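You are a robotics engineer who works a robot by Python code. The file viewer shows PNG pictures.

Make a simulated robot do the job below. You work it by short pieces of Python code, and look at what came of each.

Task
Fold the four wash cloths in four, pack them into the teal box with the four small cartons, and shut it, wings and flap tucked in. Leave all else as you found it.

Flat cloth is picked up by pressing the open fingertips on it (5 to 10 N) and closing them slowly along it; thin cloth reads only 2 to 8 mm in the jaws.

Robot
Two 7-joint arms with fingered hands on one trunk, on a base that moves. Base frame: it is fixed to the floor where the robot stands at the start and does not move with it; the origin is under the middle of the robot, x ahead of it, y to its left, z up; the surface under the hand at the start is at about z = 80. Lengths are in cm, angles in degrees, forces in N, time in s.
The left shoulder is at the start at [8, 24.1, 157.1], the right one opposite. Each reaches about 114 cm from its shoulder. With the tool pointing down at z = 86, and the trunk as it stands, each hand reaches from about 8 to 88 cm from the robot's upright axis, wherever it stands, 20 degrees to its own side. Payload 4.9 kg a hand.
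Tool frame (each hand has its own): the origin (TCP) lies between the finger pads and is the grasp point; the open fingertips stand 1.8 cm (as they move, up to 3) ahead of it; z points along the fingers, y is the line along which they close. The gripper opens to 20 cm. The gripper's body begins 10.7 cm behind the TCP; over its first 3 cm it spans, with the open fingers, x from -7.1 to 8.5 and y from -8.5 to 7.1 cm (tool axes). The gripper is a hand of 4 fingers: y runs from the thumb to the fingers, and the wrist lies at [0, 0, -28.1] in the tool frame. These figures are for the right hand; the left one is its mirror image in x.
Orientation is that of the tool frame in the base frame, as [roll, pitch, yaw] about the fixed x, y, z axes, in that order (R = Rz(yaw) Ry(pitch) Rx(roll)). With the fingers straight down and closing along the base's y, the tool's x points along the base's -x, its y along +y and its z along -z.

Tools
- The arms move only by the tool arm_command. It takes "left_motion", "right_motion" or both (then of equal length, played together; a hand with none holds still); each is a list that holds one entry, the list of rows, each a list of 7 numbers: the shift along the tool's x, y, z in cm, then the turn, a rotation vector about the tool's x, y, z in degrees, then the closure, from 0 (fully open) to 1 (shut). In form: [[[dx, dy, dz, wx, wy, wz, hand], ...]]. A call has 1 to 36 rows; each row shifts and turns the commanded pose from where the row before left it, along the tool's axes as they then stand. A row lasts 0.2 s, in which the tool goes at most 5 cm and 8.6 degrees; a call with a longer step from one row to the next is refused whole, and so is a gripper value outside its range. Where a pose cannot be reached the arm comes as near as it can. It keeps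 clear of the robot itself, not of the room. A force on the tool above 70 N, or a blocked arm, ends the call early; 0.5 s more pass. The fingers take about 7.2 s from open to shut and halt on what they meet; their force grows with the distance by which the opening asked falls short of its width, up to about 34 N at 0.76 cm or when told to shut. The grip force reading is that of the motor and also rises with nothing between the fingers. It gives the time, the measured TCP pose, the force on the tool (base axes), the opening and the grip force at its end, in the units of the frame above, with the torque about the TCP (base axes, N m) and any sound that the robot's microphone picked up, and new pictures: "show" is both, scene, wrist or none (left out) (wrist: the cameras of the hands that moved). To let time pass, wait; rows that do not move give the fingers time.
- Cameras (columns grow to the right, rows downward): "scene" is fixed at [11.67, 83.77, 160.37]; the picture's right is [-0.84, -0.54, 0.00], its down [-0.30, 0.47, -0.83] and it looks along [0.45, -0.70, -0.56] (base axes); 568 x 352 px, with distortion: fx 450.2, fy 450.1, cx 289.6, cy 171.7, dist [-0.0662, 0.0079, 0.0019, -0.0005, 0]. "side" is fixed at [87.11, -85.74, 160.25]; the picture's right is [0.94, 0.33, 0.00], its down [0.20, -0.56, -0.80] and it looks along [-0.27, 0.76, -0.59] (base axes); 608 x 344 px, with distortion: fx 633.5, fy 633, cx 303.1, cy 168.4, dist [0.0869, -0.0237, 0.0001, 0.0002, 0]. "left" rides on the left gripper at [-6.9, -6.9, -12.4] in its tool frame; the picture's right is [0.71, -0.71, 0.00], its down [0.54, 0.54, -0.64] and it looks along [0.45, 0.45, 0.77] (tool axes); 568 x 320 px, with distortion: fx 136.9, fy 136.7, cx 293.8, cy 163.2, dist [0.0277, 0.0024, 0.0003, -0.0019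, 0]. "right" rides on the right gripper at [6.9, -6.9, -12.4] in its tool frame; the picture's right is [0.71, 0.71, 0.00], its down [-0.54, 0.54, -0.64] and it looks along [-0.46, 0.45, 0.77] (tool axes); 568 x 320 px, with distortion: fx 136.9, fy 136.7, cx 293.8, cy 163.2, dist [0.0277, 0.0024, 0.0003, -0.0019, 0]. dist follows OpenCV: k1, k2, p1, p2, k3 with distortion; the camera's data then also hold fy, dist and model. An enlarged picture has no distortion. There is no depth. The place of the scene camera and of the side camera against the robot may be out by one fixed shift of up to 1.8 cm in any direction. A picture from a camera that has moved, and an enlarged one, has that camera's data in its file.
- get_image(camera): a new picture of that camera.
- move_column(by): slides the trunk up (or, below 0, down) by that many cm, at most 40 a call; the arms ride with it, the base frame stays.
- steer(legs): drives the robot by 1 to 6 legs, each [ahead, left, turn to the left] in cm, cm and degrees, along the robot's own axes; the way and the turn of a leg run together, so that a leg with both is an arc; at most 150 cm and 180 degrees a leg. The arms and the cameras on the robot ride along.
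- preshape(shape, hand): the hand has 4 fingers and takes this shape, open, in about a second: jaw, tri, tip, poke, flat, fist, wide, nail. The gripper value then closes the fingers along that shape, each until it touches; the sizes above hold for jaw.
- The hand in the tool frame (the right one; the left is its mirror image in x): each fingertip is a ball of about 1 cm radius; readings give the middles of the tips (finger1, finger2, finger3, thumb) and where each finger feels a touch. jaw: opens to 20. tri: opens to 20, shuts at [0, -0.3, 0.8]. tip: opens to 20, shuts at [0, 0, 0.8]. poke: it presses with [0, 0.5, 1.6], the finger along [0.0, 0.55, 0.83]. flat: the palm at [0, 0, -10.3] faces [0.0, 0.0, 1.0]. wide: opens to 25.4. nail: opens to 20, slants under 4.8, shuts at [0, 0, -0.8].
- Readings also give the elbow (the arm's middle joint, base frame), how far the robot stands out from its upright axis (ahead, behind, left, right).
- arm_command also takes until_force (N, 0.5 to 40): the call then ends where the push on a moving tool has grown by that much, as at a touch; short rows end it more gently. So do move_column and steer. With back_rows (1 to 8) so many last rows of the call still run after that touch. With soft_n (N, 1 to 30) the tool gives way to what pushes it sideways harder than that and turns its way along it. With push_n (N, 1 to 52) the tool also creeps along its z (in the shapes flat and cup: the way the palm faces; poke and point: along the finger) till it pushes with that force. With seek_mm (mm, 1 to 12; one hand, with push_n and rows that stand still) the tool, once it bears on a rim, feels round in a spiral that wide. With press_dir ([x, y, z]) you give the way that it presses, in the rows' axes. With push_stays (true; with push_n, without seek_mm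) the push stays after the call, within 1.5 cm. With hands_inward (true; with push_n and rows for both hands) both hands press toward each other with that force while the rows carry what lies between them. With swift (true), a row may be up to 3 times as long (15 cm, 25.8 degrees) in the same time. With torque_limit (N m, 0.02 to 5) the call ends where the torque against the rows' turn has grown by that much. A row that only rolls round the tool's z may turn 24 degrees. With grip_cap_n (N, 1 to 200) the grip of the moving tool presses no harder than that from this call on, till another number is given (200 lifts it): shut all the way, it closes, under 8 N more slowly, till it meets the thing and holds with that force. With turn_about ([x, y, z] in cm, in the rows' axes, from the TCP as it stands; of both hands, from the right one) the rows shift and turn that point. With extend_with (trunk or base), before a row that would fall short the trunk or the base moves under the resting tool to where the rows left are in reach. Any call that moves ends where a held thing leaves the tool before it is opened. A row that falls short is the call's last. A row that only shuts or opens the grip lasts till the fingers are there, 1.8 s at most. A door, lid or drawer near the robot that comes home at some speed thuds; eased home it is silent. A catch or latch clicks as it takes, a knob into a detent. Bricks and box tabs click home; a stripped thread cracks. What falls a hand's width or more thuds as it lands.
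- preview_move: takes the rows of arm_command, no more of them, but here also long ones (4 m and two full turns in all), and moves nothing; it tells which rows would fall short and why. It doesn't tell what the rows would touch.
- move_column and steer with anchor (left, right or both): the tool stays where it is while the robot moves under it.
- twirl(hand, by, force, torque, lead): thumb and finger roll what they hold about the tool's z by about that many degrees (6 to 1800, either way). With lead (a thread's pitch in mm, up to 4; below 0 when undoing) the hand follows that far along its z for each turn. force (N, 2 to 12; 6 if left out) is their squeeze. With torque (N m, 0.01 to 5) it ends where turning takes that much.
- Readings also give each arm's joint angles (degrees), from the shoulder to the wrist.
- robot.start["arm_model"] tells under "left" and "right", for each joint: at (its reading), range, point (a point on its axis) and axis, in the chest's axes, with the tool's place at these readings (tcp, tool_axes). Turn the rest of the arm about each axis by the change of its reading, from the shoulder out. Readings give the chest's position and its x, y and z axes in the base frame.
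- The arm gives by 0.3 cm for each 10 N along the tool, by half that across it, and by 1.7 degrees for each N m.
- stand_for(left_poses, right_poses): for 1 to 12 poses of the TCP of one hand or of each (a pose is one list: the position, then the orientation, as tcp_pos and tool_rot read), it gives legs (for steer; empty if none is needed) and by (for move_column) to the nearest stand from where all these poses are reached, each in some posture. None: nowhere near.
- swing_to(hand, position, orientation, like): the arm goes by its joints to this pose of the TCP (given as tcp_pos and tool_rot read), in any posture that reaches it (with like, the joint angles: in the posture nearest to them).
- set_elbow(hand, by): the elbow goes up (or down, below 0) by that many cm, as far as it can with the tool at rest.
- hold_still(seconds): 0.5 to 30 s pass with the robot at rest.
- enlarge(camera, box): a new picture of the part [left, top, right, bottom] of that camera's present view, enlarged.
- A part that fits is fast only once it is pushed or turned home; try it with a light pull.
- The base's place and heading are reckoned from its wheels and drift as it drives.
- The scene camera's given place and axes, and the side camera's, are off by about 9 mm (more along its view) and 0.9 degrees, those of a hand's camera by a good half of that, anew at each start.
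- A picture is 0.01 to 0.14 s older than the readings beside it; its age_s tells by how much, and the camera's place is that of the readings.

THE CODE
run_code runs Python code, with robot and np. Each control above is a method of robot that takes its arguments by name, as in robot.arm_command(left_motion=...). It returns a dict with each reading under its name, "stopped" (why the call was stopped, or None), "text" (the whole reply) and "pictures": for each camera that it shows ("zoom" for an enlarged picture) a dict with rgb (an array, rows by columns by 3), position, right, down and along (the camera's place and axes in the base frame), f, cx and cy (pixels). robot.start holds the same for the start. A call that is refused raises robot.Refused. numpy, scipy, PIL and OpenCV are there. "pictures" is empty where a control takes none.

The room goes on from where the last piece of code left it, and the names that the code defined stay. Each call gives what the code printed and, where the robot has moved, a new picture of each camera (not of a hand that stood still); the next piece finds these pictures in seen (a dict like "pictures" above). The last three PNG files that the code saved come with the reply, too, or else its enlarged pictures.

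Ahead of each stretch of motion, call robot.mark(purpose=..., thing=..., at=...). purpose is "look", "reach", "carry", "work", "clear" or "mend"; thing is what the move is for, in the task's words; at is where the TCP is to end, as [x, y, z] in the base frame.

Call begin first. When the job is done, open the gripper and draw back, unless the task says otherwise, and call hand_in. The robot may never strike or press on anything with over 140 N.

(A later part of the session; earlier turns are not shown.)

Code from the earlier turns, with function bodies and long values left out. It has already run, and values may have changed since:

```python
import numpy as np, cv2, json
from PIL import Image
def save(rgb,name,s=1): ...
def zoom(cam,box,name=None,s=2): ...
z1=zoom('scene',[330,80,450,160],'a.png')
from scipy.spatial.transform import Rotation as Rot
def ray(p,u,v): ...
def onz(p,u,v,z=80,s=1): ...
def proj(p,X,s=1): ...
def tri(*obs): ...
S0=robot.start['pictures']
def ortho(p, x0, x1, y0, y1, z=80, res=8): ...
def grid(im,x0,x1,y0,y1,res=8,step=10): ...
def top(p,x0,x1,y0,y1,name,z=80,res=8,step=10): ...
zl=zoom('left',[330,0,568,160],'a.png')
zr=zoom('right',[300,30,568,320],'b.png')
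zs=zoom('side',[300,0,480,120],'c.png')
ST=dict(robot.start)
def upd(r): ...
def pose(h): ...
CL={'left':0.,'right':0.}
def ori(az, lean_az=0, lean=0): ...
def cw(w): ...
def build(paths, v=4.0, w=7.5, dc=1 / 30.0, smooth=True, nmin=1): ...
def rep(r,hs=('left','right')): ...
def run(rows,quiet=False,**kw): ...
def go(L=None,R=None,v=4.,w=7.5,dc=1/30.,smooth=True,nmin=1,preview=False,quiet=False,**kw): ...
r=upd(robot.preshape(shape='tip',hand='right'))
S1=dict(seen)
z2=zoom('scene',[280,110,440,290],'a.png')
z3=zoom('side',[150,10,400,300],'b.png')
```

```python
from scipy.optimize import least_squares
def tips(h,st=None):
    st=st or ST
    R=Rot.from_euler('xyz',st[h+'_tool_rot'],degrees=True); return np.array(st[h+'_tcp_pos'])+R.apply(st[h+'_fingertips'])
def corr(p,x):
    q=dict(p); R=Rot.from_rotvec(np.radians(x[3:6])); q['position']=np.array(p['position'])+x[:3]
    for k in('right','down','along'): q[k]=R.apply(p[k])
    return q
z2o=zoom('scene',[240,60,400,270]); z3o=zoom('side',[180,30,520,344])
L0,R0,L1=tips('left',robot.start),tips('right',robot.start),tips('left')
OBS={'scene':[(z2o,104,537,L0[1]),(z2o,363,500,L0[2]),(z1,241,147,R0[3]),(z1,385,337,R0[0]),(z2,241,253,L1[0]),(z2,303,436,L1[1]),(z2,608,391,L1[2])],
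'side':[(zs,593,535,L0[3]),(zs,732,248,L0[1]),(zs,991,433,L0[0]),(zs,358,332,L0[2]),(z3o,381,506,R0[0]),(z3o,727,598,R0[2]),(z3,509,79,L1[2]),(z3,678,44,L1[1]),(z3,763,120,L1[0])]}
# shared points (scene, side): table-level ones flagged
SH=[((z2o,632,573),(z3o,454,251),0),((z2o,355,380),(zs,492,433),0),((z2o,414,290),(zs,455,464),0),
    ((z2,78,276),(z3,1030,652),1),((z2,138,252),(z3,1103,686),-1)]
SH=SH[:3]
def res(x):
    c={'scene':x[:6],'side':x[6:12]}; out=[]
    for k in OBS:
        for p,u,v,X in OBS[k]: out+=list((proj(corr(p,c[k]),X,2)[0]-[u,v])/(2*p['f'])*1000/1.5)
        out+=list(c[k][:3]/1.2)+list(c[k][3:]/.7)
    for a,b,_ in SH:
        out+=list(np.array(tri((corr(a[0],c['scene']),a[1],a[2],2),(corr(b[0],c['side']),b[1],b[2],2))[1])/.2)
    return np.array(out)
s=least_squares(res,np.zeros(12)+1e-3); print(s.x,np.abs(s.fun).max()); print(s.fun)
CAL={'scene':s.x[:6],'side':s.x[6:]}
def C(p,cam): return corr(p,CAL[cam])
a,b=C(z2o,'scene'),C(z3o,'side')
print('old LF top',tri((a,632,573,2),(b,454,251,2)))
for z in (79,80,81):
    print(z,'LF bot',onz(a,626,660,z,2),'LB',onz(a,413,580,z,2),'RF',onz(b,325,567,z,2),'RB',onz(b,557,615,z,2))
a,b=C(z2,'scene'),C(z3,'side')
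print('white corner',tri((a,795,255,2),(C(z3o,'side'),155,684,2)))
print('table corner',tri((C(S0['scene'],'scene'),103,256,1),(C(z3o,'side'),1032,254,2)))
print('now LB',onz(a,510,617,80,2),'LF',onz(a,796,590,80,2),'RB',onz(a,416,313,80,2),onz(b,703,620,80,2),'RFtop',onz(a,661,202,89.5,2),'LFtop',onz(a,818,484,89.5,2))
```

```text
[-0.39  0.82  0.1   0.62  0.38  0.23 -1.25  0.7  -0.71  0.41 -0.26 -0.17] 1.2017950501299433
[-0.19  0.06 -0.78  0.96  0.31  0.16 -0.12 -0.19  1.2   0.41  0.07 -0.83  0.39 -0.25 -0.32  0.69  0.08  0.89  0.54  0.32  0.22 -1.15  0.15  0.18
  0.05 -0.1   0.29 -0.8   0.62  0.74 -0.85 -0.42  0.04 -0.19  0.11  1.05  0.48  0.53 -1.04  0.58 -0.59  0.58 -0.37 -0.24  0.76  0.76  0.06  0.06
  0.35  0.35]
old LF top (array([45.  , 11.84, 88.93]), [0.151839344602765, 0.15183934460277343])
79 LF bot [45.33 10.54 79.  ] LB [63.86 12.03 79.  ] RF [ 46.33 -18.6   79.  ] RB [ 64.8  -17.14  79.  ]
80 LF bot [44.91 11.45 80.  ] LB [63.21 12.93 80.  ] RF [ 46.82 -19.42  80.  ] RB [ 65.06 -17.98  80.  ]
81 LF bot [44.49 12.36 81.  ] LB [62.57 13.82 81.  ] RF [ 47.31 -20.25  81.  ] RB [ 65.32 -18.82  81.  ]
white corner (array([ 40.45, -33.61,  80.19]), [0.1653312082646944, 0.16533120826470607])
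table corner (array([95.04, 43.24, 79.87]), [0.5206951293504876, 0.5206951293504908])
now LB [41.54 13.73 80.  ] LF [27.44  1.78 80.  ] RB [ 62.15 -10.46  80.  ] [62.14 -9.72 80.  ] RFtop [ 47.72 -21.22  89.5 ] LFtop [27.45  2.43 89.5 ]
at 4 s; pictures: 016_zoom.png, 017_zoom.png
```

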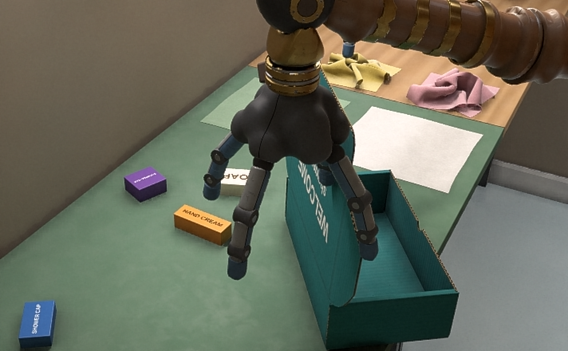

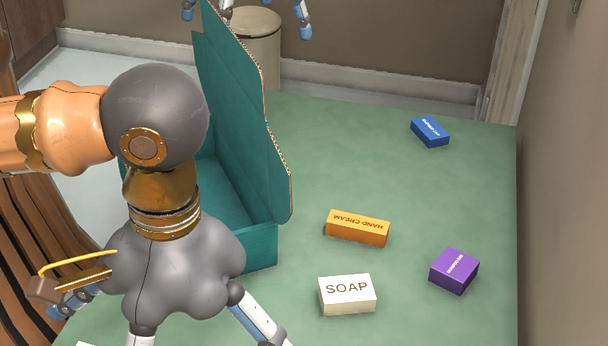

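```python
AM=robot.start['arm_model']
def chest(st=None):
    st=st or ST; return np.array(st['chest position'],float),np.array(st['chest axes'],float).T
def fk(h,q,ch=None):
    m=AM[h]; R=np.eye(3); t=np.zeros(3); pts=[]
    for i in range(7):
        p=np.array(m['point'][i]); pts.append(R@p+t)
        Ri=Rot.from_rotvec(np.array(m['axis'][i])/np.linalg.norm(m['axis'][i])*np.radians(q[i]-m['at'][i])).as_matrix()
        t=R@(p-Ri@p)+t; R=R@Ri
    c,A=ch or chest()
    return c+A@(R@np.array(m['tcp'])+t),Rot.from_matrix(A@R@np.array(m['tool_axes']).T),[c+A@p for p in pts]
for h in('left','right'):
    p,R,pts=fk(h,ST[h+'_joint angles']); print(p,R.as_euler('xyz',degrees=True),pts[3])
def ik(h,p,R,q0,ch=None,wq=.003):
    lo,hi=np.array(AM[h]['range']).T
    f=lambda q:(lambda a:np.r_[a[0]-p,np.degrees((a[1].inv()*R).as_rotvec())*.5,(q-q0)*wq])(fk(h,q,ch))
    s=least_squares(f,np.clip(q0,lo+1,hi-1),bounds=(lo,hi),max_nfev=60)
    return s.x,np.linalg.norm(s.fun[:6]),fk(h,s.x,ch)[2][3]
# push pose: two tips outside the front wall, two inside
def boxframe(c,th):
    t=np.radians(th); return np.array([c[0],c[1],80.]),np.array([np.cos(t),np.sin(t),0]),np.array([-np.sin(t),np.cos(t),0])
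c,n,a=boxframe((44.7,-4.0),40.9)
P=c-9.2*n+5.5*a; print(P)
for az in (86,-4,-94,176):
    print(az,ik('left',P+[0,0,7],ori(az),np.array(ST['left_joint angles'])),ik('left',P+[0,0,7],ori(az),np.array([30,30,-50,100,20,-90,0.])))
go(L=[([48.5,22.5,106],),([42,33,106],None,.35),([26,24,104],None,.55),([24,5,100],None,.55),([31,-8,96],ori(86),.55),(P+[0,0,6],)],preview=True);
```

```text
[ 45.39  19.95 106.32] [-179.94    0.13 -179.95] [ 14.96  -6.68 124.98]
[ 63.35 -46.05 103.42] [179.97   0.18 179.96] [ 22.75 -53.07 125.95]
[34.15 -5.87 80.  ]
86 (array([-107.  ,   65.11,  130.99,  107.07,  -49.8 ,  -63.65,   66.65]), np.float64(0.002331688527819026), array([ -0.68, -14.74, 135.79])) (array([ 42.06, -30.21, -62.36, 107.06, -26.38, -91.78, 101.86]), np.float64(0.0031151296553507952), array([ -5.15,   7.22, 117.5 ]))
-4 (array([-107.  ,   65.1 ,  130.99,  107.06,  -49.81,  -63.65,  -23.34]), np.float64(0.003621205670523819), array([ -0.68, -14.74, 135.78])) (array([ 16.16, -14.3 , -53.25, 107.06, -11.43, -98.22,  30.56]), np.float64(0.0015123335705932927), array([  0.49,  18.32, 113.18]))
-94 (array([-74.74,  82.81, 147.  , 118.96, -34.75, -59.07, 172.  ]), np.float64(15.718885404850871), array([ 21.58, -17.94, 148.05])) (array([  3.82, -11.17, -44.58, 107.06,  -7.8 , -98.96, -55.01]), np.float64(0.0025760757285644225), array([  2.32,  20.63, 112.69]))
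176 (array([-95.93,  75.51, 139.33, 107.07, -54.15, -51.15, 145.1 ]), np.float64(0.004795517842102801), array([  6.14, -18.7 , 142.85])) (array([  23.18,   49.99, -122.71,  107.06,   41.24,  -77.96,  -82.49]), np.float64(0.0024247005601782797), array([ 39.4 ,  33.6 , 126.73]))
left hand would fall short: row 17, 18, 24, 25, 26 (row 17: joint 4 at its end (1 is at the shoulder); short by 0.7 cm and 0.0 degrees; another posture of the arm reaches the last pose; with extend_with the robot looks for a place from which the rows are in reach)
left fingertips at the last pose, as now bent (base frame): [[45.2, -6.6, 85.2], [35.0, 5.1, 85.2], [23.3, -5.1, 85.2], [33.5, -16.7, 85.2]]
at 4 s; pictures: scene, side
```

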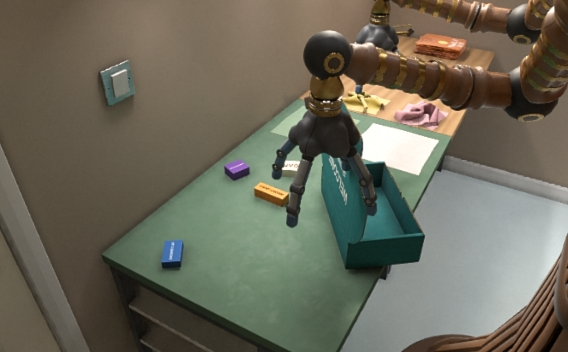

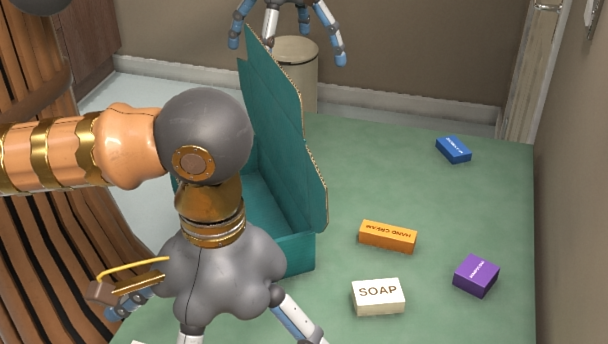

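```python
robot.mark(purpose='mend',thing='teal box',at=[45,35,96])
r=go(L=[([48.5,22.5,106],None,.05),([47,33,104],None,.3),([43,37,96],ori(30),.55)])
print(ST['left_elbow'],ST['left_fingertips'],ST['right_elbow'])
```

```text
t 9.1 stopped: None
  left [43.01, 37.08, 95.95] [-179.9, 0.1, 120.2] F [2.3, -0.1, 1.7] w 8.98 g 0.1 q [-71.1, 32.9, 117.2, 121.1, -29.4, -102.9, -27.3]
  > left joints allow a turn about the tool's z of: [170.0, -260.0]
[18.8, 3.8, 118.5] [[-5.37, -0.01, 0.75], [-0.03, 5.41, 0.87], [5.54, 0.03, 0.84], [-0.03, -5.52, 0.75]] [22.9, -52.9, 126.0]
at 9 s; pictures: scene, left, side
```

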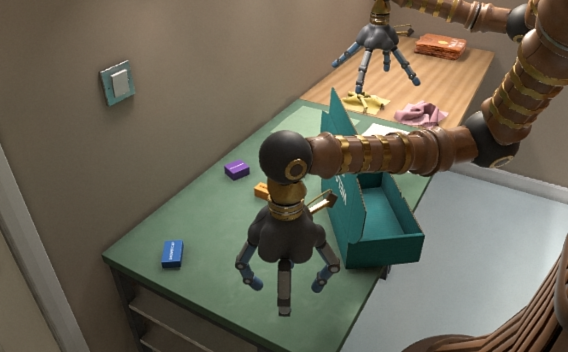

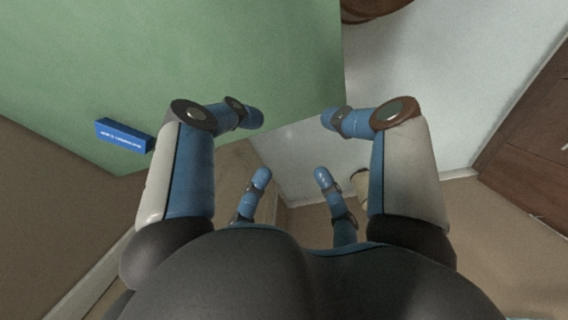

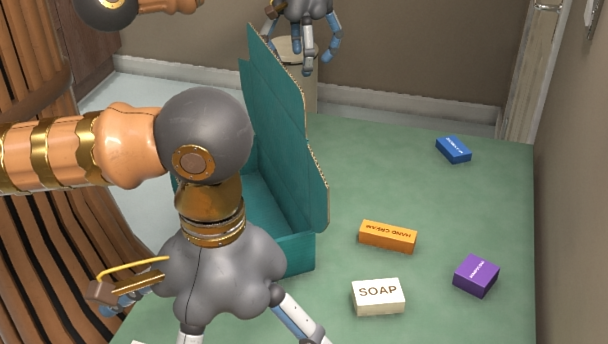

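```python
q=np.array(ST['left_joint angles']); p,R,_=fk('left',q)
qq=q.copy()
for j1 in range(-70,80,15):
    q0=qq.copy(); q0[0]=j1
    lo,hi=np.array(AM['left']['range']).T
    f=lambda x:(lambda a:np.r_[a[0]-p,np.degrees((a[1].inv()*R).as_rotvec())*.5,(x[0]-j1)*.3])(fk('left',x))
    s=least_squares(f,np.clip(q0,lo+1,hi-1),bounds=(lo,hi)); qq=s.x
    print(qq,round(s.cost,3),fk('left',qq)[2][3])
qt,e,el=ik('left',np.array([30,30,97.]),ori(-4),np.array([45,10,-60,125,10,-100,0.])); print(qt,e,el)
for s in np.linspace(0,1,9): 
    a=fk('left',q+s*(qt-q)); print(a[0],a[1].apply([0,0,1]),a[2][3])
```

```text
[ -70.     34.08  117.14  121.1   -30.37 -102.19  -28.56] 0.0 [ 19.38   3.16 119.  ]
[-55.    53.17 120.29 121.1  -43.53 -88.15 -47.1 ] 0.0 [ 30.62  -2.28 128.63]
[-40.    72.74 128.9  121.1  -52.65 -69.15 -64.28] 0.0 [ 42.06  -0.53 141.37]
[-25.    87.89 140.21 121.09 -56.09 -50.62 -79.47] 0.0 [ 49.37   7.51 152.31]
[-14.43  94.45 147.   120.52 -57.67 -41.98 -88.42] 1.34 [ 51.85  14.95 157.15]
[ -9.56  95.22 147.   119.39 -61.77 -43.34 -89.57] 14.114 [ 52.45  18.72 157.76]
[ -5.    95.71 147.   118.45 -65.06 -45.02 -91.13] 40.788 [ 52.71  22.28 158.15]
[ -0.66  95.99 147.   117.68 -67.67 -46.92 -93.1 ] 81.712 [ 52.71  25.68 158.36]
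[  3.54  96.1  147.   117.07 -69.73 -48.96 -95.47] 137.129 [ 52.46  28.96 158.46]
[  7.64  96.09 147.   116.64 -71.32 -51.1  -98.23] 207.2 [ 51.98  32.14 158.45]
[  40.86  -30.03  -16.28  136.89   -8.45 -107.76  -33.25] 0.0015396301430763842 [ -5.69  10.72 116.38]
[42.59 37.13 96.13] [ 0. -0. -1.] [ 18.72   3.69 118.53]
[ 47.38  47.16 103.29] [ 0.12  0.17 -0.98] [ 21.21  10.88 116.27]
[ 48.42  54.38 108.96] [ 0.17  0.32 -0.93] [ 20.65  17.68 114.52]
[ 47.04  58.4  111.78] [ 0.17  0.42 -0.89] [ 17.45  23.03 113.25]
[ 44.05  59.29 111.28] [ 0.14  0.46 -0.87] [ 12.35  26.09 112.48]
[ 39.91  57.01 107.96] [ 0.09  0.44 -0.89] [  6.35  26.32 112.29]
[ 35.29  51.3  103.18] [ 0.04  0.36 -0.93] [  0.59  23.57 112.79]
[31.42 42.07 98.86] [-0.    0.21 -0.98] [ -3.76  18.12 114.11]
[30. 30. 97.] [-0. -0. -1.] [ -5.69  10.72 116.38]
at 9 s; pictures: none, as the robot has not moved
```

```python
for tgt,az in (([30,32,98.],-4),([30,32,98.],-50),([32,34,98.],-94)):
  for q0 in ([80,30,-100,130,30,-105,0.],[60,20,-60,130,30,-105,0.]):
    qt,e,el=ik('left',np.array(tgt),ori(az),np.array(q0)); print(tgt,az,qt,round(e,2),el)
    for s in (.25,.5,.75): 
        a=fk('left',q+s*(qt-q)); print('    ',a[0],a[1].apply([0,0,1]),a[2][3])
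```

```text
[30, 32, 98.0] -4 [ 107.     58.97 -137.87  137.55   35.22  -87.23   42.04] 0.0 [ -0.21  59.91 131.45]
     [ 74.06  41.99 135.96] [ 0.76  0.15 -0.63] [ 36.47  13.39 124.15]
     [ 77.28  34.69 164.27] [ 0.97  0.16 -0.18] [ 41.37  34.04 128.98]
     [ 72.85  29.2  138.33] [ 0.84  0.09 -0.54] [ 28.11  54.18 130.81]
[30, 32, 98.0] -4 [  45.75  -28.74  -17.    137.55   -8.57 -109.76  -37.64] 0.0 [ -3.83  10.23 115.97]
     [ 47.92  54.83 109.1 ] [ 0.17  0.31 -0.93] [ 20.97  17.78 114.6 ]
     [ 42.9   60.2  111.64] [ 0.13  0.46 -0.88] [ 12.76  26.15 112.52]
     [ 34.13  52.54 103.92] [ 0.02  0.35 -0.94] [  1.37  23.29 112.67]
[30, 32, 98.0] -50 [ 107.     58.97 -137.87  137.55   35.21  -87.23   -3.95] 0.0 [ -0.21  59.91 131.45]
     [ 74.06  41.99 135.96] [ 0.76  0.15 -0.63] [ 36.47  13.39 124.15]
     [ 77.28  34.69 164.27] [ 0.97  0.16 -0.18] [ 41.37  34.04 128.98]
     [ 72.85  29.2  138.33] [ 0.84  0.09 -0.54] [ 28.11  54.18 130.81]
[30, 32, 98.0] -50 [ 106.39   59.44 -137.9   137.55   35.4   -86.8    -3.35] 0.0 [  0.11  60.19 131.75]
     [ 74.18  41.8  136.11] [ 0.76  0.15 -0.63] [ 36.5   13.29 124.21]
     [ 77.34  34.24 164.65] [ 0.97  0.15 -0.17] [ 41.53  33.89 129.13]
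     [ 72.98  28.61 138.57] [ 0.84  0.08 -0.53] [ 28.43  54.16 131.03]
[32, 34, 98.0] -94 [  99.14   65.55 -135.4   135.13   40.47  -80.57  -43.3 ] 0.0 [  4.46  63.41 135.94]
     [ 75.85  39.67 137.53] [ 0.8   0.12 -0.59] [ 36.9   12.01 125.01]
     [ 78.28  29.68 169.17] [ 0.99  0.05 -0.09] [ 43.48  32.18 131.05]
     [ 75.2   22.63 142.15] [ 0.87 -0.04 -0.49] [ 32.28  53.8  134.13]
[32, 34, 98.0] -94 [  98.82   65.84 -135.47  135.12   40.56  -80.28  -42.96] 0.0 [  4.67  63.53 136.14]
     [ 75.92  39.56 137.63] [ 0.8   0.11 -0.59] [ 36.92  11.95 125.05]
     [ 78.28  29.41 169.4 ] [ 0.99  0.05 -0.09] [ 43.57  32.09 131.14]
     [ 75.23  22.26 142.28] [ 0.87 -0.04 -0.49] [ 32.46  53.76 134.27]
at 9 s; pictures: none, as the robot has not moved
```

```python
zl0=zl
print('dock',onz(zl,890,520,0,2),'wall',onz(zl,800,470,0,2))
c,n,a=boxframe((44.7,-4.0),40.9)
H=c-12.0*n
path=[([48,-36,100],ori(65),.3),(H+[0,0,14],ori(40.9),.6)]
rr=go(R=path,preview=True)
if 'short' not in rr['text']:
    robot.mark(purpose='mend',thing='teal box',at=list(H+[0,0,6]))
    r=go(R=path); print(ST['right_fingertips'],ST['right_elbow'])
    z2=zoom('scene',[300,150,460,290],'a.png')
    z3=zoom('side',[130,120,370,320],'b.png')
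```

```text
dock [-110.4   -79.94    0.  ] wall [-80.67 -66.29   0.  ]
every row is in reach
right fingertips at the last pose, as now bent (base frame): [[26.2, -0.7, 95.2], [44.0, -4.7, 93.1], [45.2, -22.7, 95.0], [27.4, -19.0, 93.1]]
t 13.9 stopped: None
  right [35.73, -11.81, 93.88] [180.0, -0.1, 130.9] F [0.2, -0.6, -1.2] w 7.99 g 0.0 q [82.0, 35.9, -133.4, 126.5, 25.5, -99.0, 20.8]
  > right joints allow a turn about the tool's z of: [160.0, -250.0]
[[14.6, -0.01, -1.27], [-0.03, 4.89, 0.82], [-14.59, 0.01, -1.37], [-0.03, -4.99, 0.7]] [14.3, -47.3, 119.2]
at 14 s; pictures: scene, right, side, a.png, b.png
```

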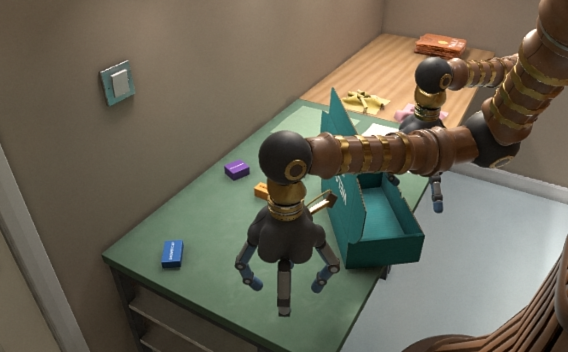

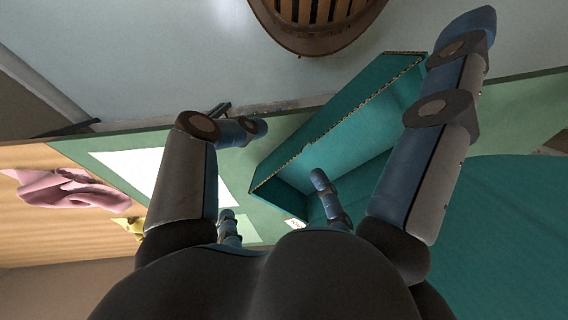

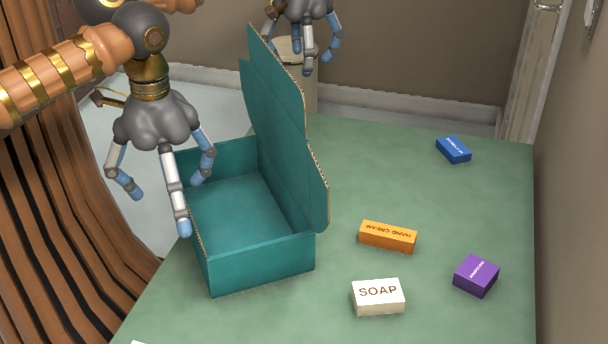

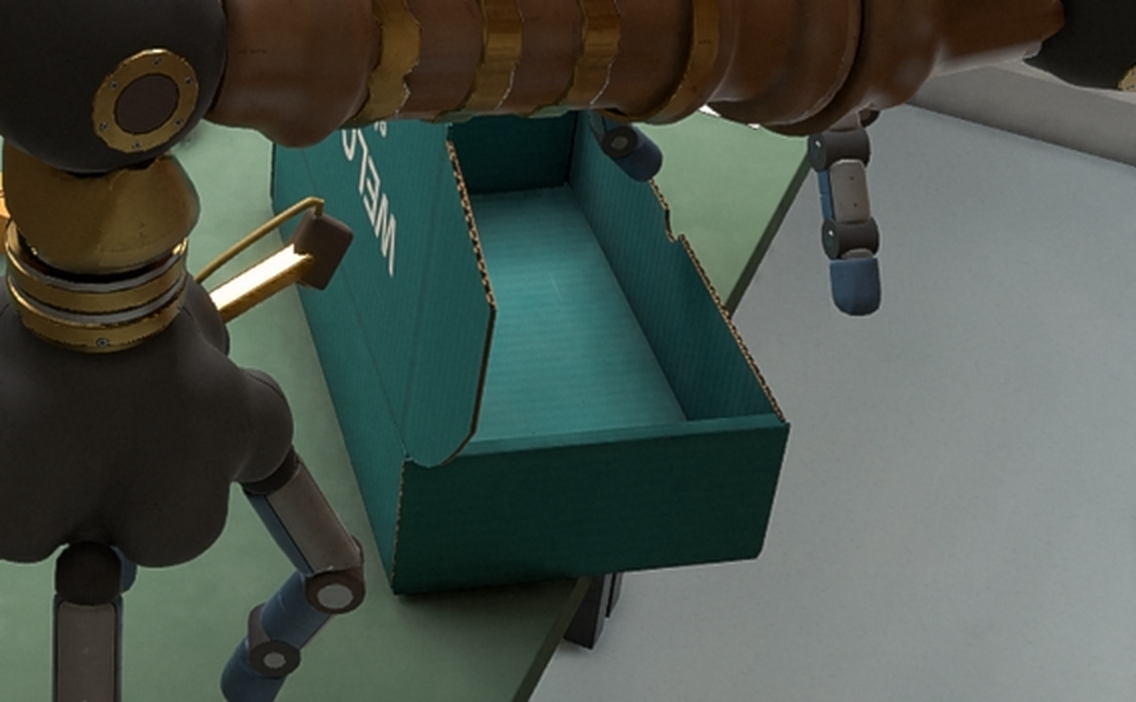

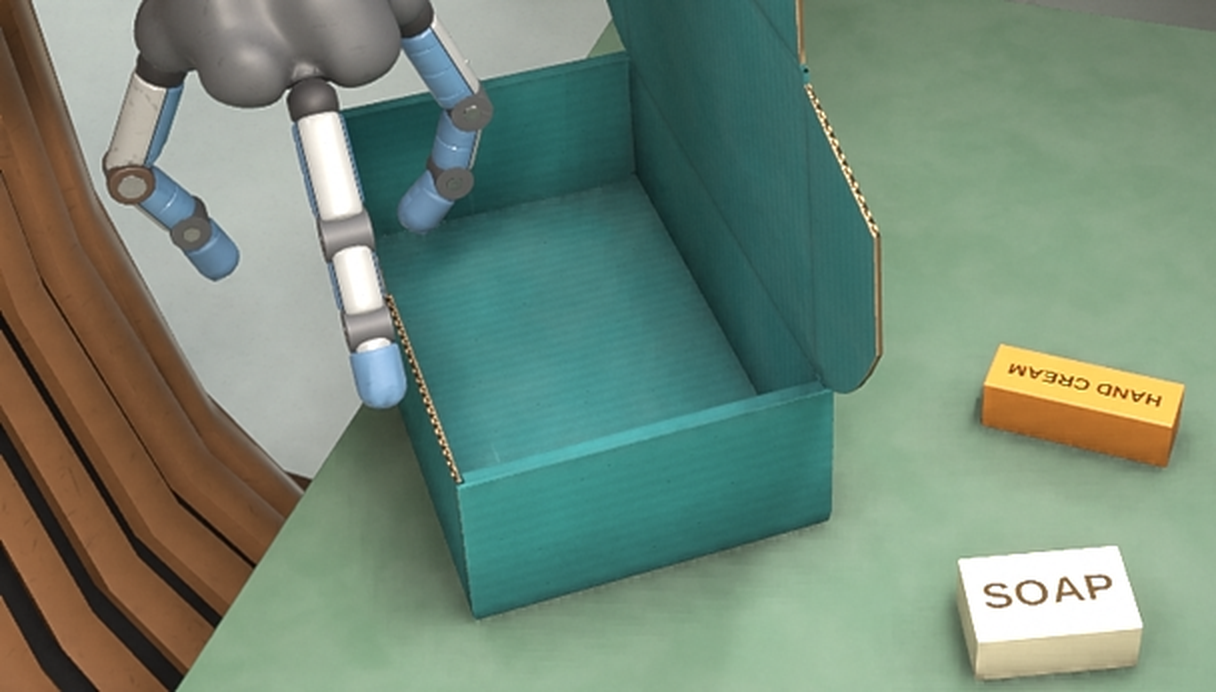

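```python
zy0=zoom('scene',[335,80,400,122]); zside_box=z3; zscene_box=z2
zcart=zoom('side',[330,200,520,330])
b=C(z3,'side'); print('RF top',onz(b,458,483,89,2),'RF bot',onz(b,476,617,80,2),'RB',onz(b,831,519,80,2),'LB top',onz(b,627,53,89,2))
path=[(c-12*n+[0,0,4.7],),(c-10.5*n+[0,0,4.7],)]
cc=np.array([44.7,-4.0]); th=40.9
for i in range(6):
    d=(40.9-3.3)/6; m=np.radians(th-d/2); cc=cc+11/6*np.array([np.cos(m),np.sin(m)]); th-=d
    c1,n1,a1=boxframe(cc,th); path.append((c1-10.5*n1+[0,0,4.7],ori(th)))
print(cc,th)
path+=[(c1-12*n1+[0,0,4.7],),(c1-12*n1+[0,0,15],)]
robot.mark(purpose='mend',thing='teal box',at=list(c1-10.5*n1+[0,0,4.7]))
r=go(R=path,v=[2.5,1]+[1.2]*6+[1.5,3],w=4)
```

```text
RF top [ 48.12 -21.77  89.  ] RF bot [ 48.17 -21.62  80.  ] RB [62.11 -9.68 80.  ] LB top [41.49 13.79 89.  ]
[54.71  0.07] 3.3000000000000034
t 19.3 stopped: None
  right [42.77, -0.58, 94.98] [180.0, 0.1, 93.1] F [0.5, -0.4, 0.7] w 8.02 g 0.0 q [79.8, 6.9, -118.9, 114.1, 6.3, -110.6, 38.3]
  > right joints allow a turn about the tool's z of: [130.0, -290.0]
at 19 s; pictures: scene, right, side, 027_zoom.png, 028_zoom.png
```

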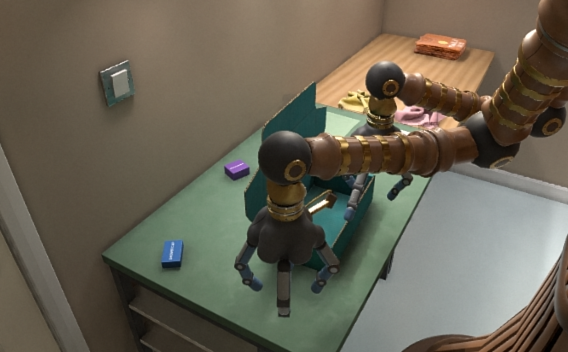

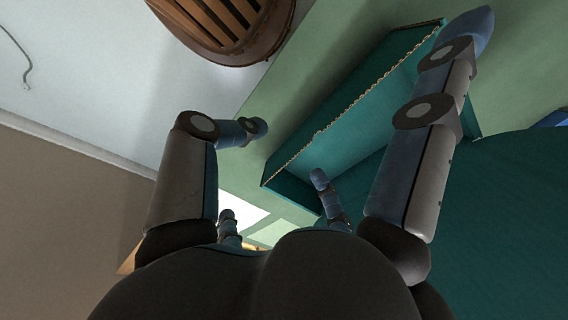

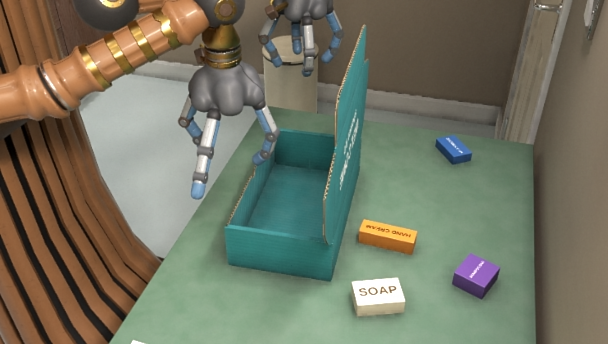

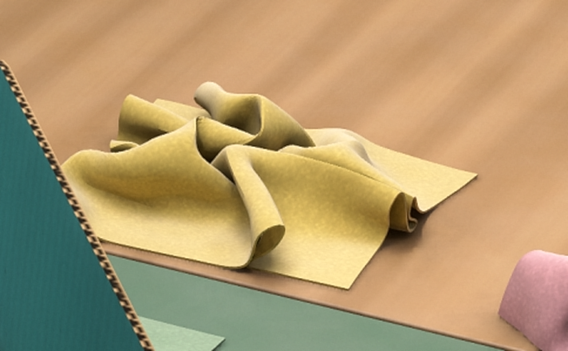

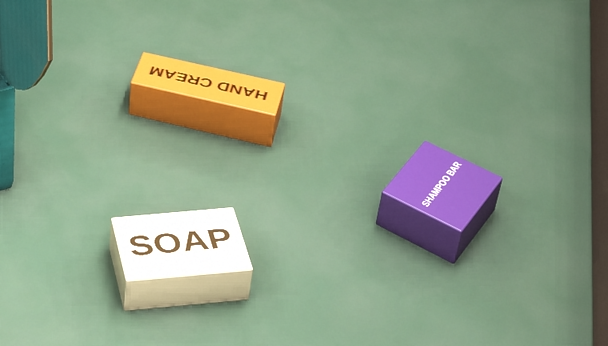

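```python
zz=C(zoom('scene',[280,110,440,290]),'scene')
for uv in [(616,53),(875,119),(795,255),(218,89),(566,41)]: print(onz(zz,*uv,80.1,2))
zbox=zoom('side',[200,15,400,290],'a.png')
robot.mark(purpose='reach',thing='white wash cloth',at=[43,-46,95])
r=upd(robot.steer(legs=[[0,-46,0]])); rep(r); print(r['robot x, y, heading'],r['stands out'],r['left_elbow'],r['right_elbow'])
r=upd(robot.preshape(shape='tip',hand='left')); CL['left']=0; print(r['left_fingertips'])
```

```text
[ 66.79 -57.47  80.1 ]
[ 41.77 -58.75  80.1 ]
[ 40.35 -33.86  80.1 ]
[ 95.05 -30.58  80.1 ]
[ 71.94 -57.06  80.1 ]
t 22.0 stopped: None
  left [42.72, -8.83, 95.96] [-180.0, 0.0, 120.4] F [2.3, 0.9, 0.4] w 8.98 g 0.1 q [-71.0, 32.8, 117.0, 120.9, -29.4, -102.8, -27.1]
  right [42.62, -46.59, 94.98] [180.0, -0.1, 93.4] F [-0.3, -0.7, 0.8] w 8.02 g 0.1 q [79.8, 6.7, -118.9, 114.1, 6.2, -110.6, 38.3]
[-0.33, -46.01, 0.1] [52.0, 30.0, 46.0, 35.0] [18.7, -42.1, 118.5] [12.1, -72.7, 112.5]
[[-13.71, 0.02, -0.61], [0.0, 10.9, 0.96], [13.79, 0.02, -0.51], [-0.04, -10.91, 0.94]]
at 23 s; pictures: scene, right, left, side, a.png
```

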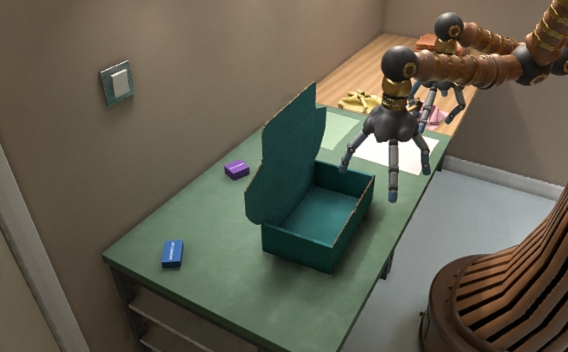

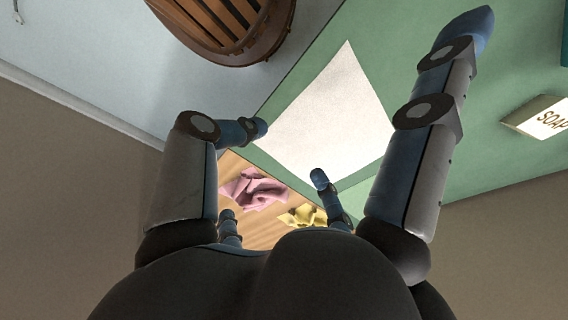

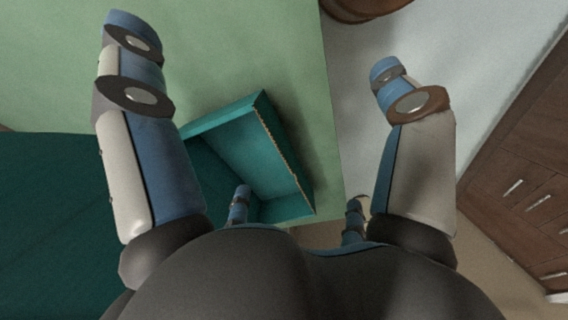

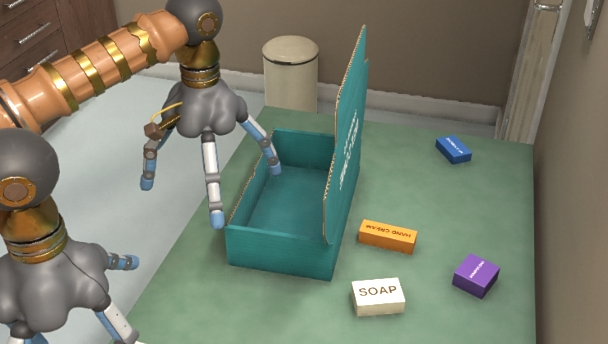

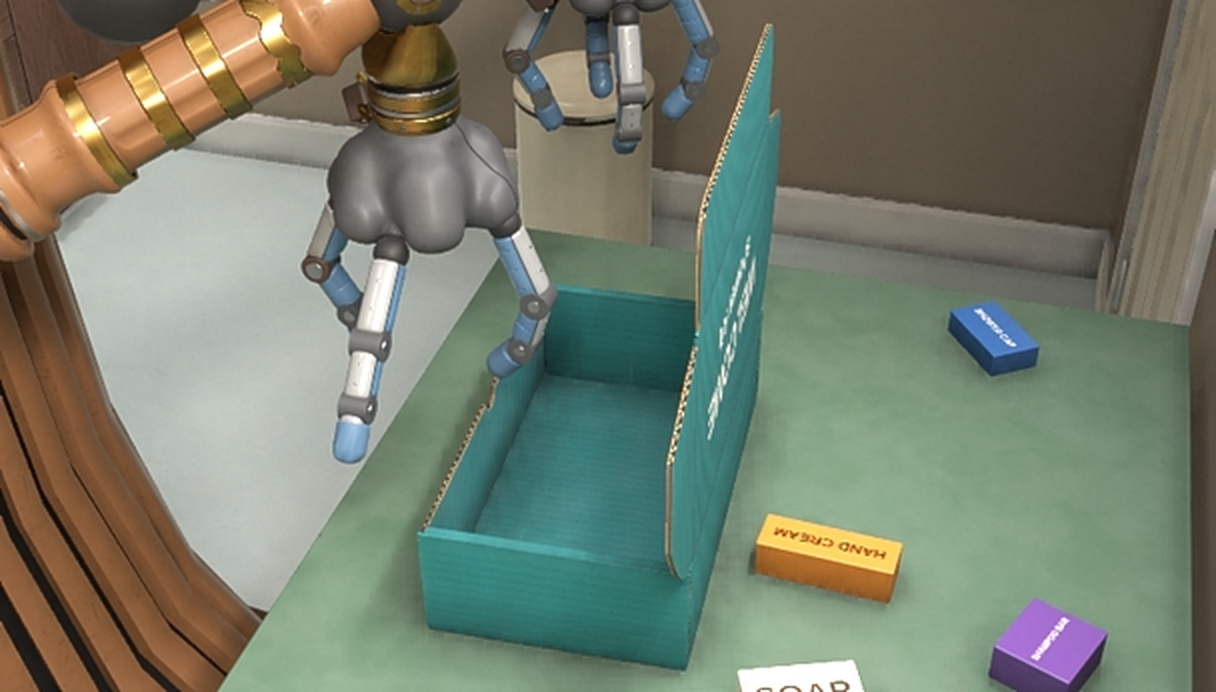

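```python
def mark_pts(p,X,name,s=2,col=(255,0,0)):
    im=np.array(Image.fromarray(np.asarray(p['rgb']).astype(np.uint8)).resize((int(p['rgb'].shape[1]*s),int(p['rgb'].shape[0]*s)),Image.LANCZOS))
    for u,v in proj(p,X,s):
        if abs(u)<5000 and abs(v)<5000: cv2.drawMarker(im,(int(round(u)),int(round(v))),col,cv2.MARKER_CROSS,12,1)
    Image.fromarray(im).save(name)
WC=np.array([[40.35,-33.86,80.1],[41.77,-58.75,80.1],[66.79,-57.47,80.1],[65.4,-32.55,80.1]])
zz=C(zoom('scene',[330,80,470,210]),'scene'); mark_pts(zz,np.r_[tips('left'),tips('right')],'a.png')
S2=dict(seen); ST2=dict(ST)
zr=zoom('right',[200,20,420,240]); mark_pts(zr,np.r_[WC,tips('right')],'b.png')
c,n,a=boxframe(WC.mean(0),3.1)
PL,PR=c+11.3*a,c-11.3*a
up=lambda z:np.array([0,0,z],float)
for az in(173,-7):
  go(L=[([44,-16,97],ori((30+az)/2),.4),([48,-24,96],ori(az),.75),(PL+up(12),),(PL+up(1.8),),(PL+up(16),None,1),(PL+up(2)-10*n,)],
   R=[([50,-56,96],ori((93+az)/2),.7),(PR+up(14),ori(az),.75),(PR+up(12),),(PR+up(1.8),),(PR+up(16),None,1),(PR+up(2)-10*n,)],preview=True)
```

```text
every row is in reach
left fingertips at the last pose, as now bent (base frame): [[44.7, -21.5, 82.6], [32.2, -33.7, 81.1], [41.4, -48.7, 82.6], [53.8, -36.4, 81.1]]
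right fingertips at the last pose, as now bent (base frame): [[42.5, -71.9, 83.3], [39.4, -56.9, 81.2], [46.0, -43.0, 83.3], [49.2, -58.1, 81.2]]
every row is in reach
left fingertips at the last pose, as now bent (base frame): [[41.3, -48.7, 82.6], [53.8, -36.4, 81.1], [44.7, -21.5, 82.6], [32.2, -33.7, 81.1]]
right fingertips at the last pose, as now bent (base frame): [[46.0, -43.1, 83.3], [49.1, -58.1, 81.2], [42.4, -72.0, 83.3], [39.2, -56.9, 81.2]]
at 23 s; pictures: scene, side, a.png, b.png
```

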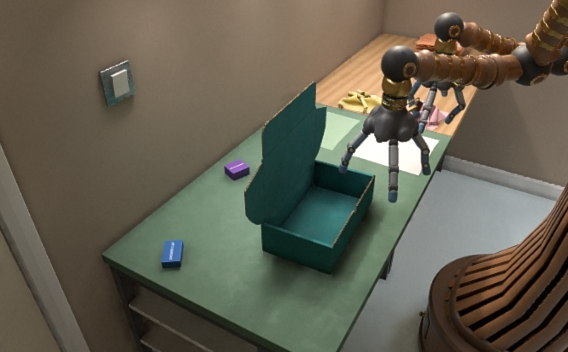

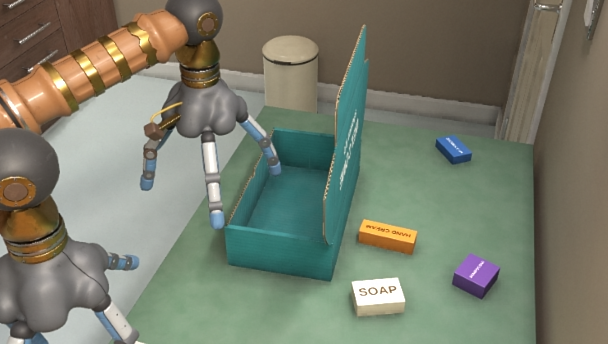

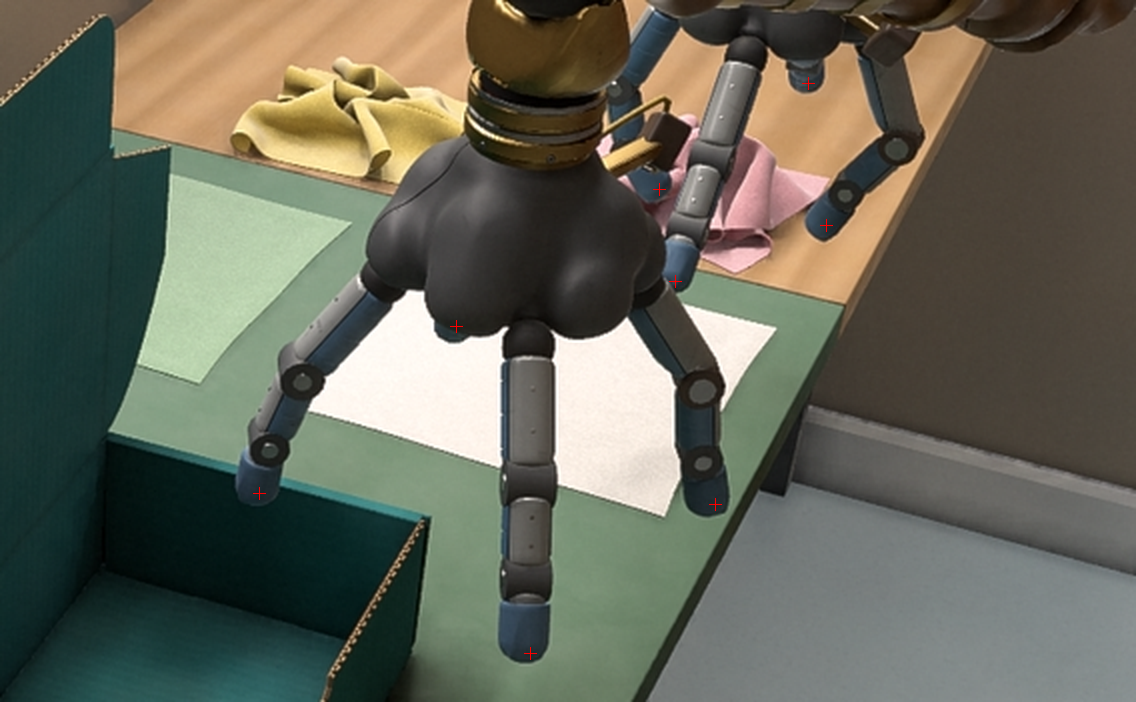

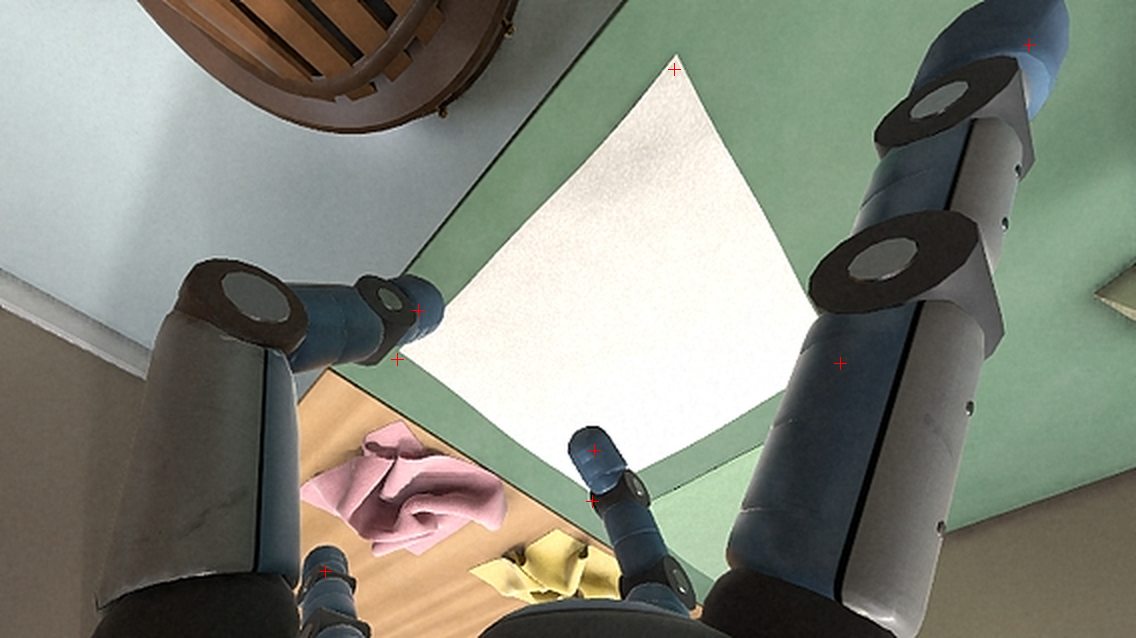

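```python
SHAPE={'left':'tip','right':'tip'}
def finger2d(rt,zt=.8):
    kr=np.interp(rt,[1,3,5.5,11],[7.8,8.5,9.0,9.6]); jr=np.interp(rt,[1,5.5,11],[3.3,7.2,10.8])
    return [(5.7,-11),(kr,-5.3),(jr,np.interp(rt,[1,5.5,11],[-.9,-1.5,-2.2])),(rt,zt)]
def handpts(h,p,R,c,shape=None):
    shape=shape or SHAPE[h]; rt=1+10*(1-c); P=[]
    for i,d in enumerate(([1,0],[0,1],[-1,0],[0,-1])):
        ch=[(5.7,-11),(10.5,-6.2),(13,-3.6),(14.6,-1.3)] if shape=='tip' and i in(0,2) else finger2d(rt)
        for k in range(3):
            for s in np.linspace(0,1,6 if k==0 else 4):
                r_,z_=np.array(ch[k])*(1-s)+np.array(ch[k+1])*s
                P.append([d[0]*r_,d[1]*r_,z_,1.05 if (k==2 and s>.5) else 1.45])
        P.append([d[0]*4.5,d[1]*4.5,-13.5,3.0])
    m=1 if h=='right' else -1
    P+=[[0,0,-15,5],[0,0,-21,4],[0,0,-28,5.5],[6.9*m,-6.9,-13,2.3],[5*m,-5,-15,1.5]]
    P=np.array(P); return np.c_[p+R.apply(P[:,:3]),P[:,3]]
def rectd(P,o,u,v):
    d=P[:,:3]-o; s=np.clip(d@u/(u@u),0,1); t=np.clip(d@v/(v@v),0,1)
    return (np.linalg.norm(d-s[:,None]*u-t[:,None]*v,axis=1)-P[:,3]).min()
BOX=dict(c=(54.7,0.1),th=3.3,lid=True)
def obstacles():
    c,n,a=boxframe(BOX['c'],BOX['th']); Z=np.array([0,0,1.]); O={}
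    O['front']=(c-9.2*n-15.6*a,31.2*a,9*Z); O['back']=(c+9.2*n-15.6*a,31.2*a,9*Z)
    O['bL']=(c-9.2*n+15.1*a,18.4*n,9*Z); O['bR']=(c-9.2*n-15.1*a,18.4*n,9*Z)
    if BOX['lid']:
        O['lid']=(c+9.2*n-15.3*a+9*Z,30.6*a,27*Z); O['wings']=(c+8.7*n-23.3*a+9.5*Z,46.6*a,17.5*Z)
    w,wn,wa=boxframe((98.0,0),3.3); O['wall']=(w-200*wa,400*wa,150*Z)
    return O
def poses_of(h,rows):
    p,R=pose(h); out=[]
    for r in rows:
        p=p+R.apply(r[:3]); R=R*Rot.from_rotvec(np.radians(r[3:6])); out.append((p,R,r[6]))
    return out
def check(L=None,R=None,lim=2.5,**kw):
    paths={}
    if L: paths['left']=L
    if R: paths['right']=R
    rows=build(paths,2,4,1); n=len(next(iter(rows.values())))
    H={h:[handpts(h,*q) for q in poses_of(h,rows[h])] if h in rows else [handpts(h,*pose(h),CL[h])]*n for h in('left','right')}
    O=obstacles(); worst={}
    for i in range(n):
        for h in rows:
            for k,o in O.items():
                d=rectd(H[h][i],*o)
                if d<worst.get((h,k),(99,))[0]: worst[(h,k)]=(round(d,1),i)
            d=(H[h][i][:,2]-H[h][i][:,3]).min()-80
            if d<worst.get((h,'table'),(99,))[0]: worst[(h,'table')]=(round(d,1),i)
        A,B=H['left'][i],H['right'][i]
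        d=(np.linalg.norm(A[:,None,:3]-B[None,:,:3],axis=2)-A[:,None,3]-B[None,:,3]).min()
        if d<worst.get('hands',(99,))[0]: worst['hands']=(round(d,1),i)
    bad={k:(float(v[0]),v[1]) for k,v in worst.items() if v[0]<lim}; print('near (of',n,'):',bad)
    return min(v[0] for v in worst.values())
CL['left']=0
L=[([42,-15,97],ori(100),.35),([46,-23,96],ori(173),.75),(PL+up(10)+[-2,1,0],)]
R=[([51,-57,95],ori(133),.7),(PR+up(12)+[0,-1,0],ori(173),.75),(PR+up(10)+[0,-1,0],)]
if check(L,R)>1.5:
    robot.mark(purpose='reach',thing='white wash cloth',at=list(c+up(2)))
    r=go(L,R); print(r['left_elbow'],r['right_elbow'],r['left_fingertips'])
```

```text
near (of 59 ): {}
t 31.0 stopped: None
  left [51.01, -33.5, 89.99] [179.9, 0.3, -96.9] F [3.1, 3.1, 0.8] w 5.03 g 0.1 q [-63.1, 76.6, 133.2, 105.0, -60.8, -54.1, 116.1]
  right [54.19, -58.02, 89.92] [-180.0, 0.1, -97.1] F [-0.1, -1.7, 0.4] w 5.07 g 0.1 q [51.2, 45.4, -108.0, 100.7, 42.7, -84.9, -113.5]
  > left joints allow a turn about the tool's z of: [350.0, -60.0]
  > right joints allow a turn about the tool's z of: [320.0, -90.0]
[30.0, -58.6, 144.0] [30.5, -91.6, 124.8] [[-14.26, -0.01, -1.09], [-0.02, 3.51, 0.8], [14.26, 0.05, -1.03], [0.02, -3.46, 0.84]]
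at 31 s; pictures: scene, right, left, side
```

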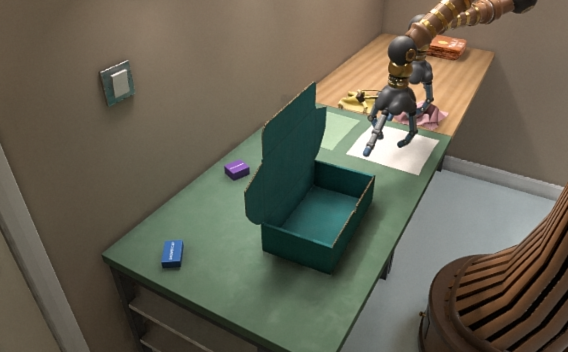

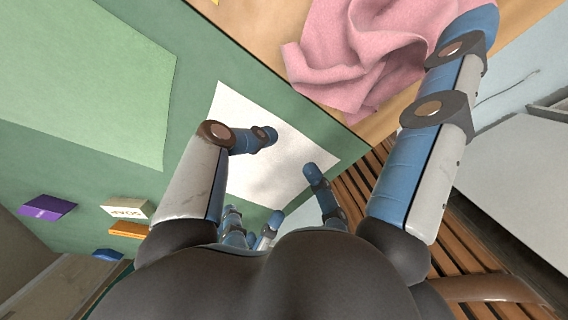

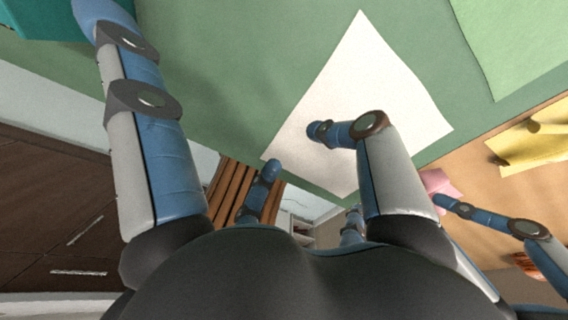

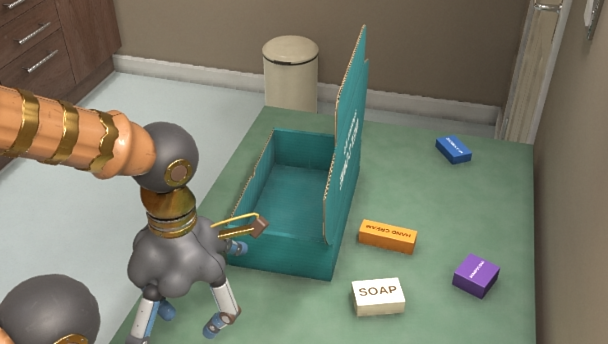

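```python
r=upd(robot.set_elbow(hand='left',by=-34)); rep(r,['left']); print(r['left_elbow'])
def shot(cam,box=None):
    if box is None: return robot.get_image(camera=cam)['pictures'][cam]
    return zoom(cam,box)
pl=shot('left'); pr=shot('right'); S3=dict(left=pl,right=pr); ST3=dict(ST)
A=top(pl,30,105,-90,-15,None,res=9,step=5); B=top(pr,30,105,-90,-15,None,res=9,step=5)
Image.fromarray(np.hstack([A,B])).save('a.png')
```

```text
t 34.4 stopped: None
  left [51.05, -33.48, 90.02] [179.8, 0.4, -97.0] F [2.6, 3.0, -1.2] w 5.03 g 0.1 q [-101.7, 15.8, 99.8, 104.7, -16.3, -101.5, 171.0]
  > left hand out of reach, approached as far as the arm can: row 1
[9.5, -33.9, 113.9]
at 34 s; pictures: scene, side, a.png
```

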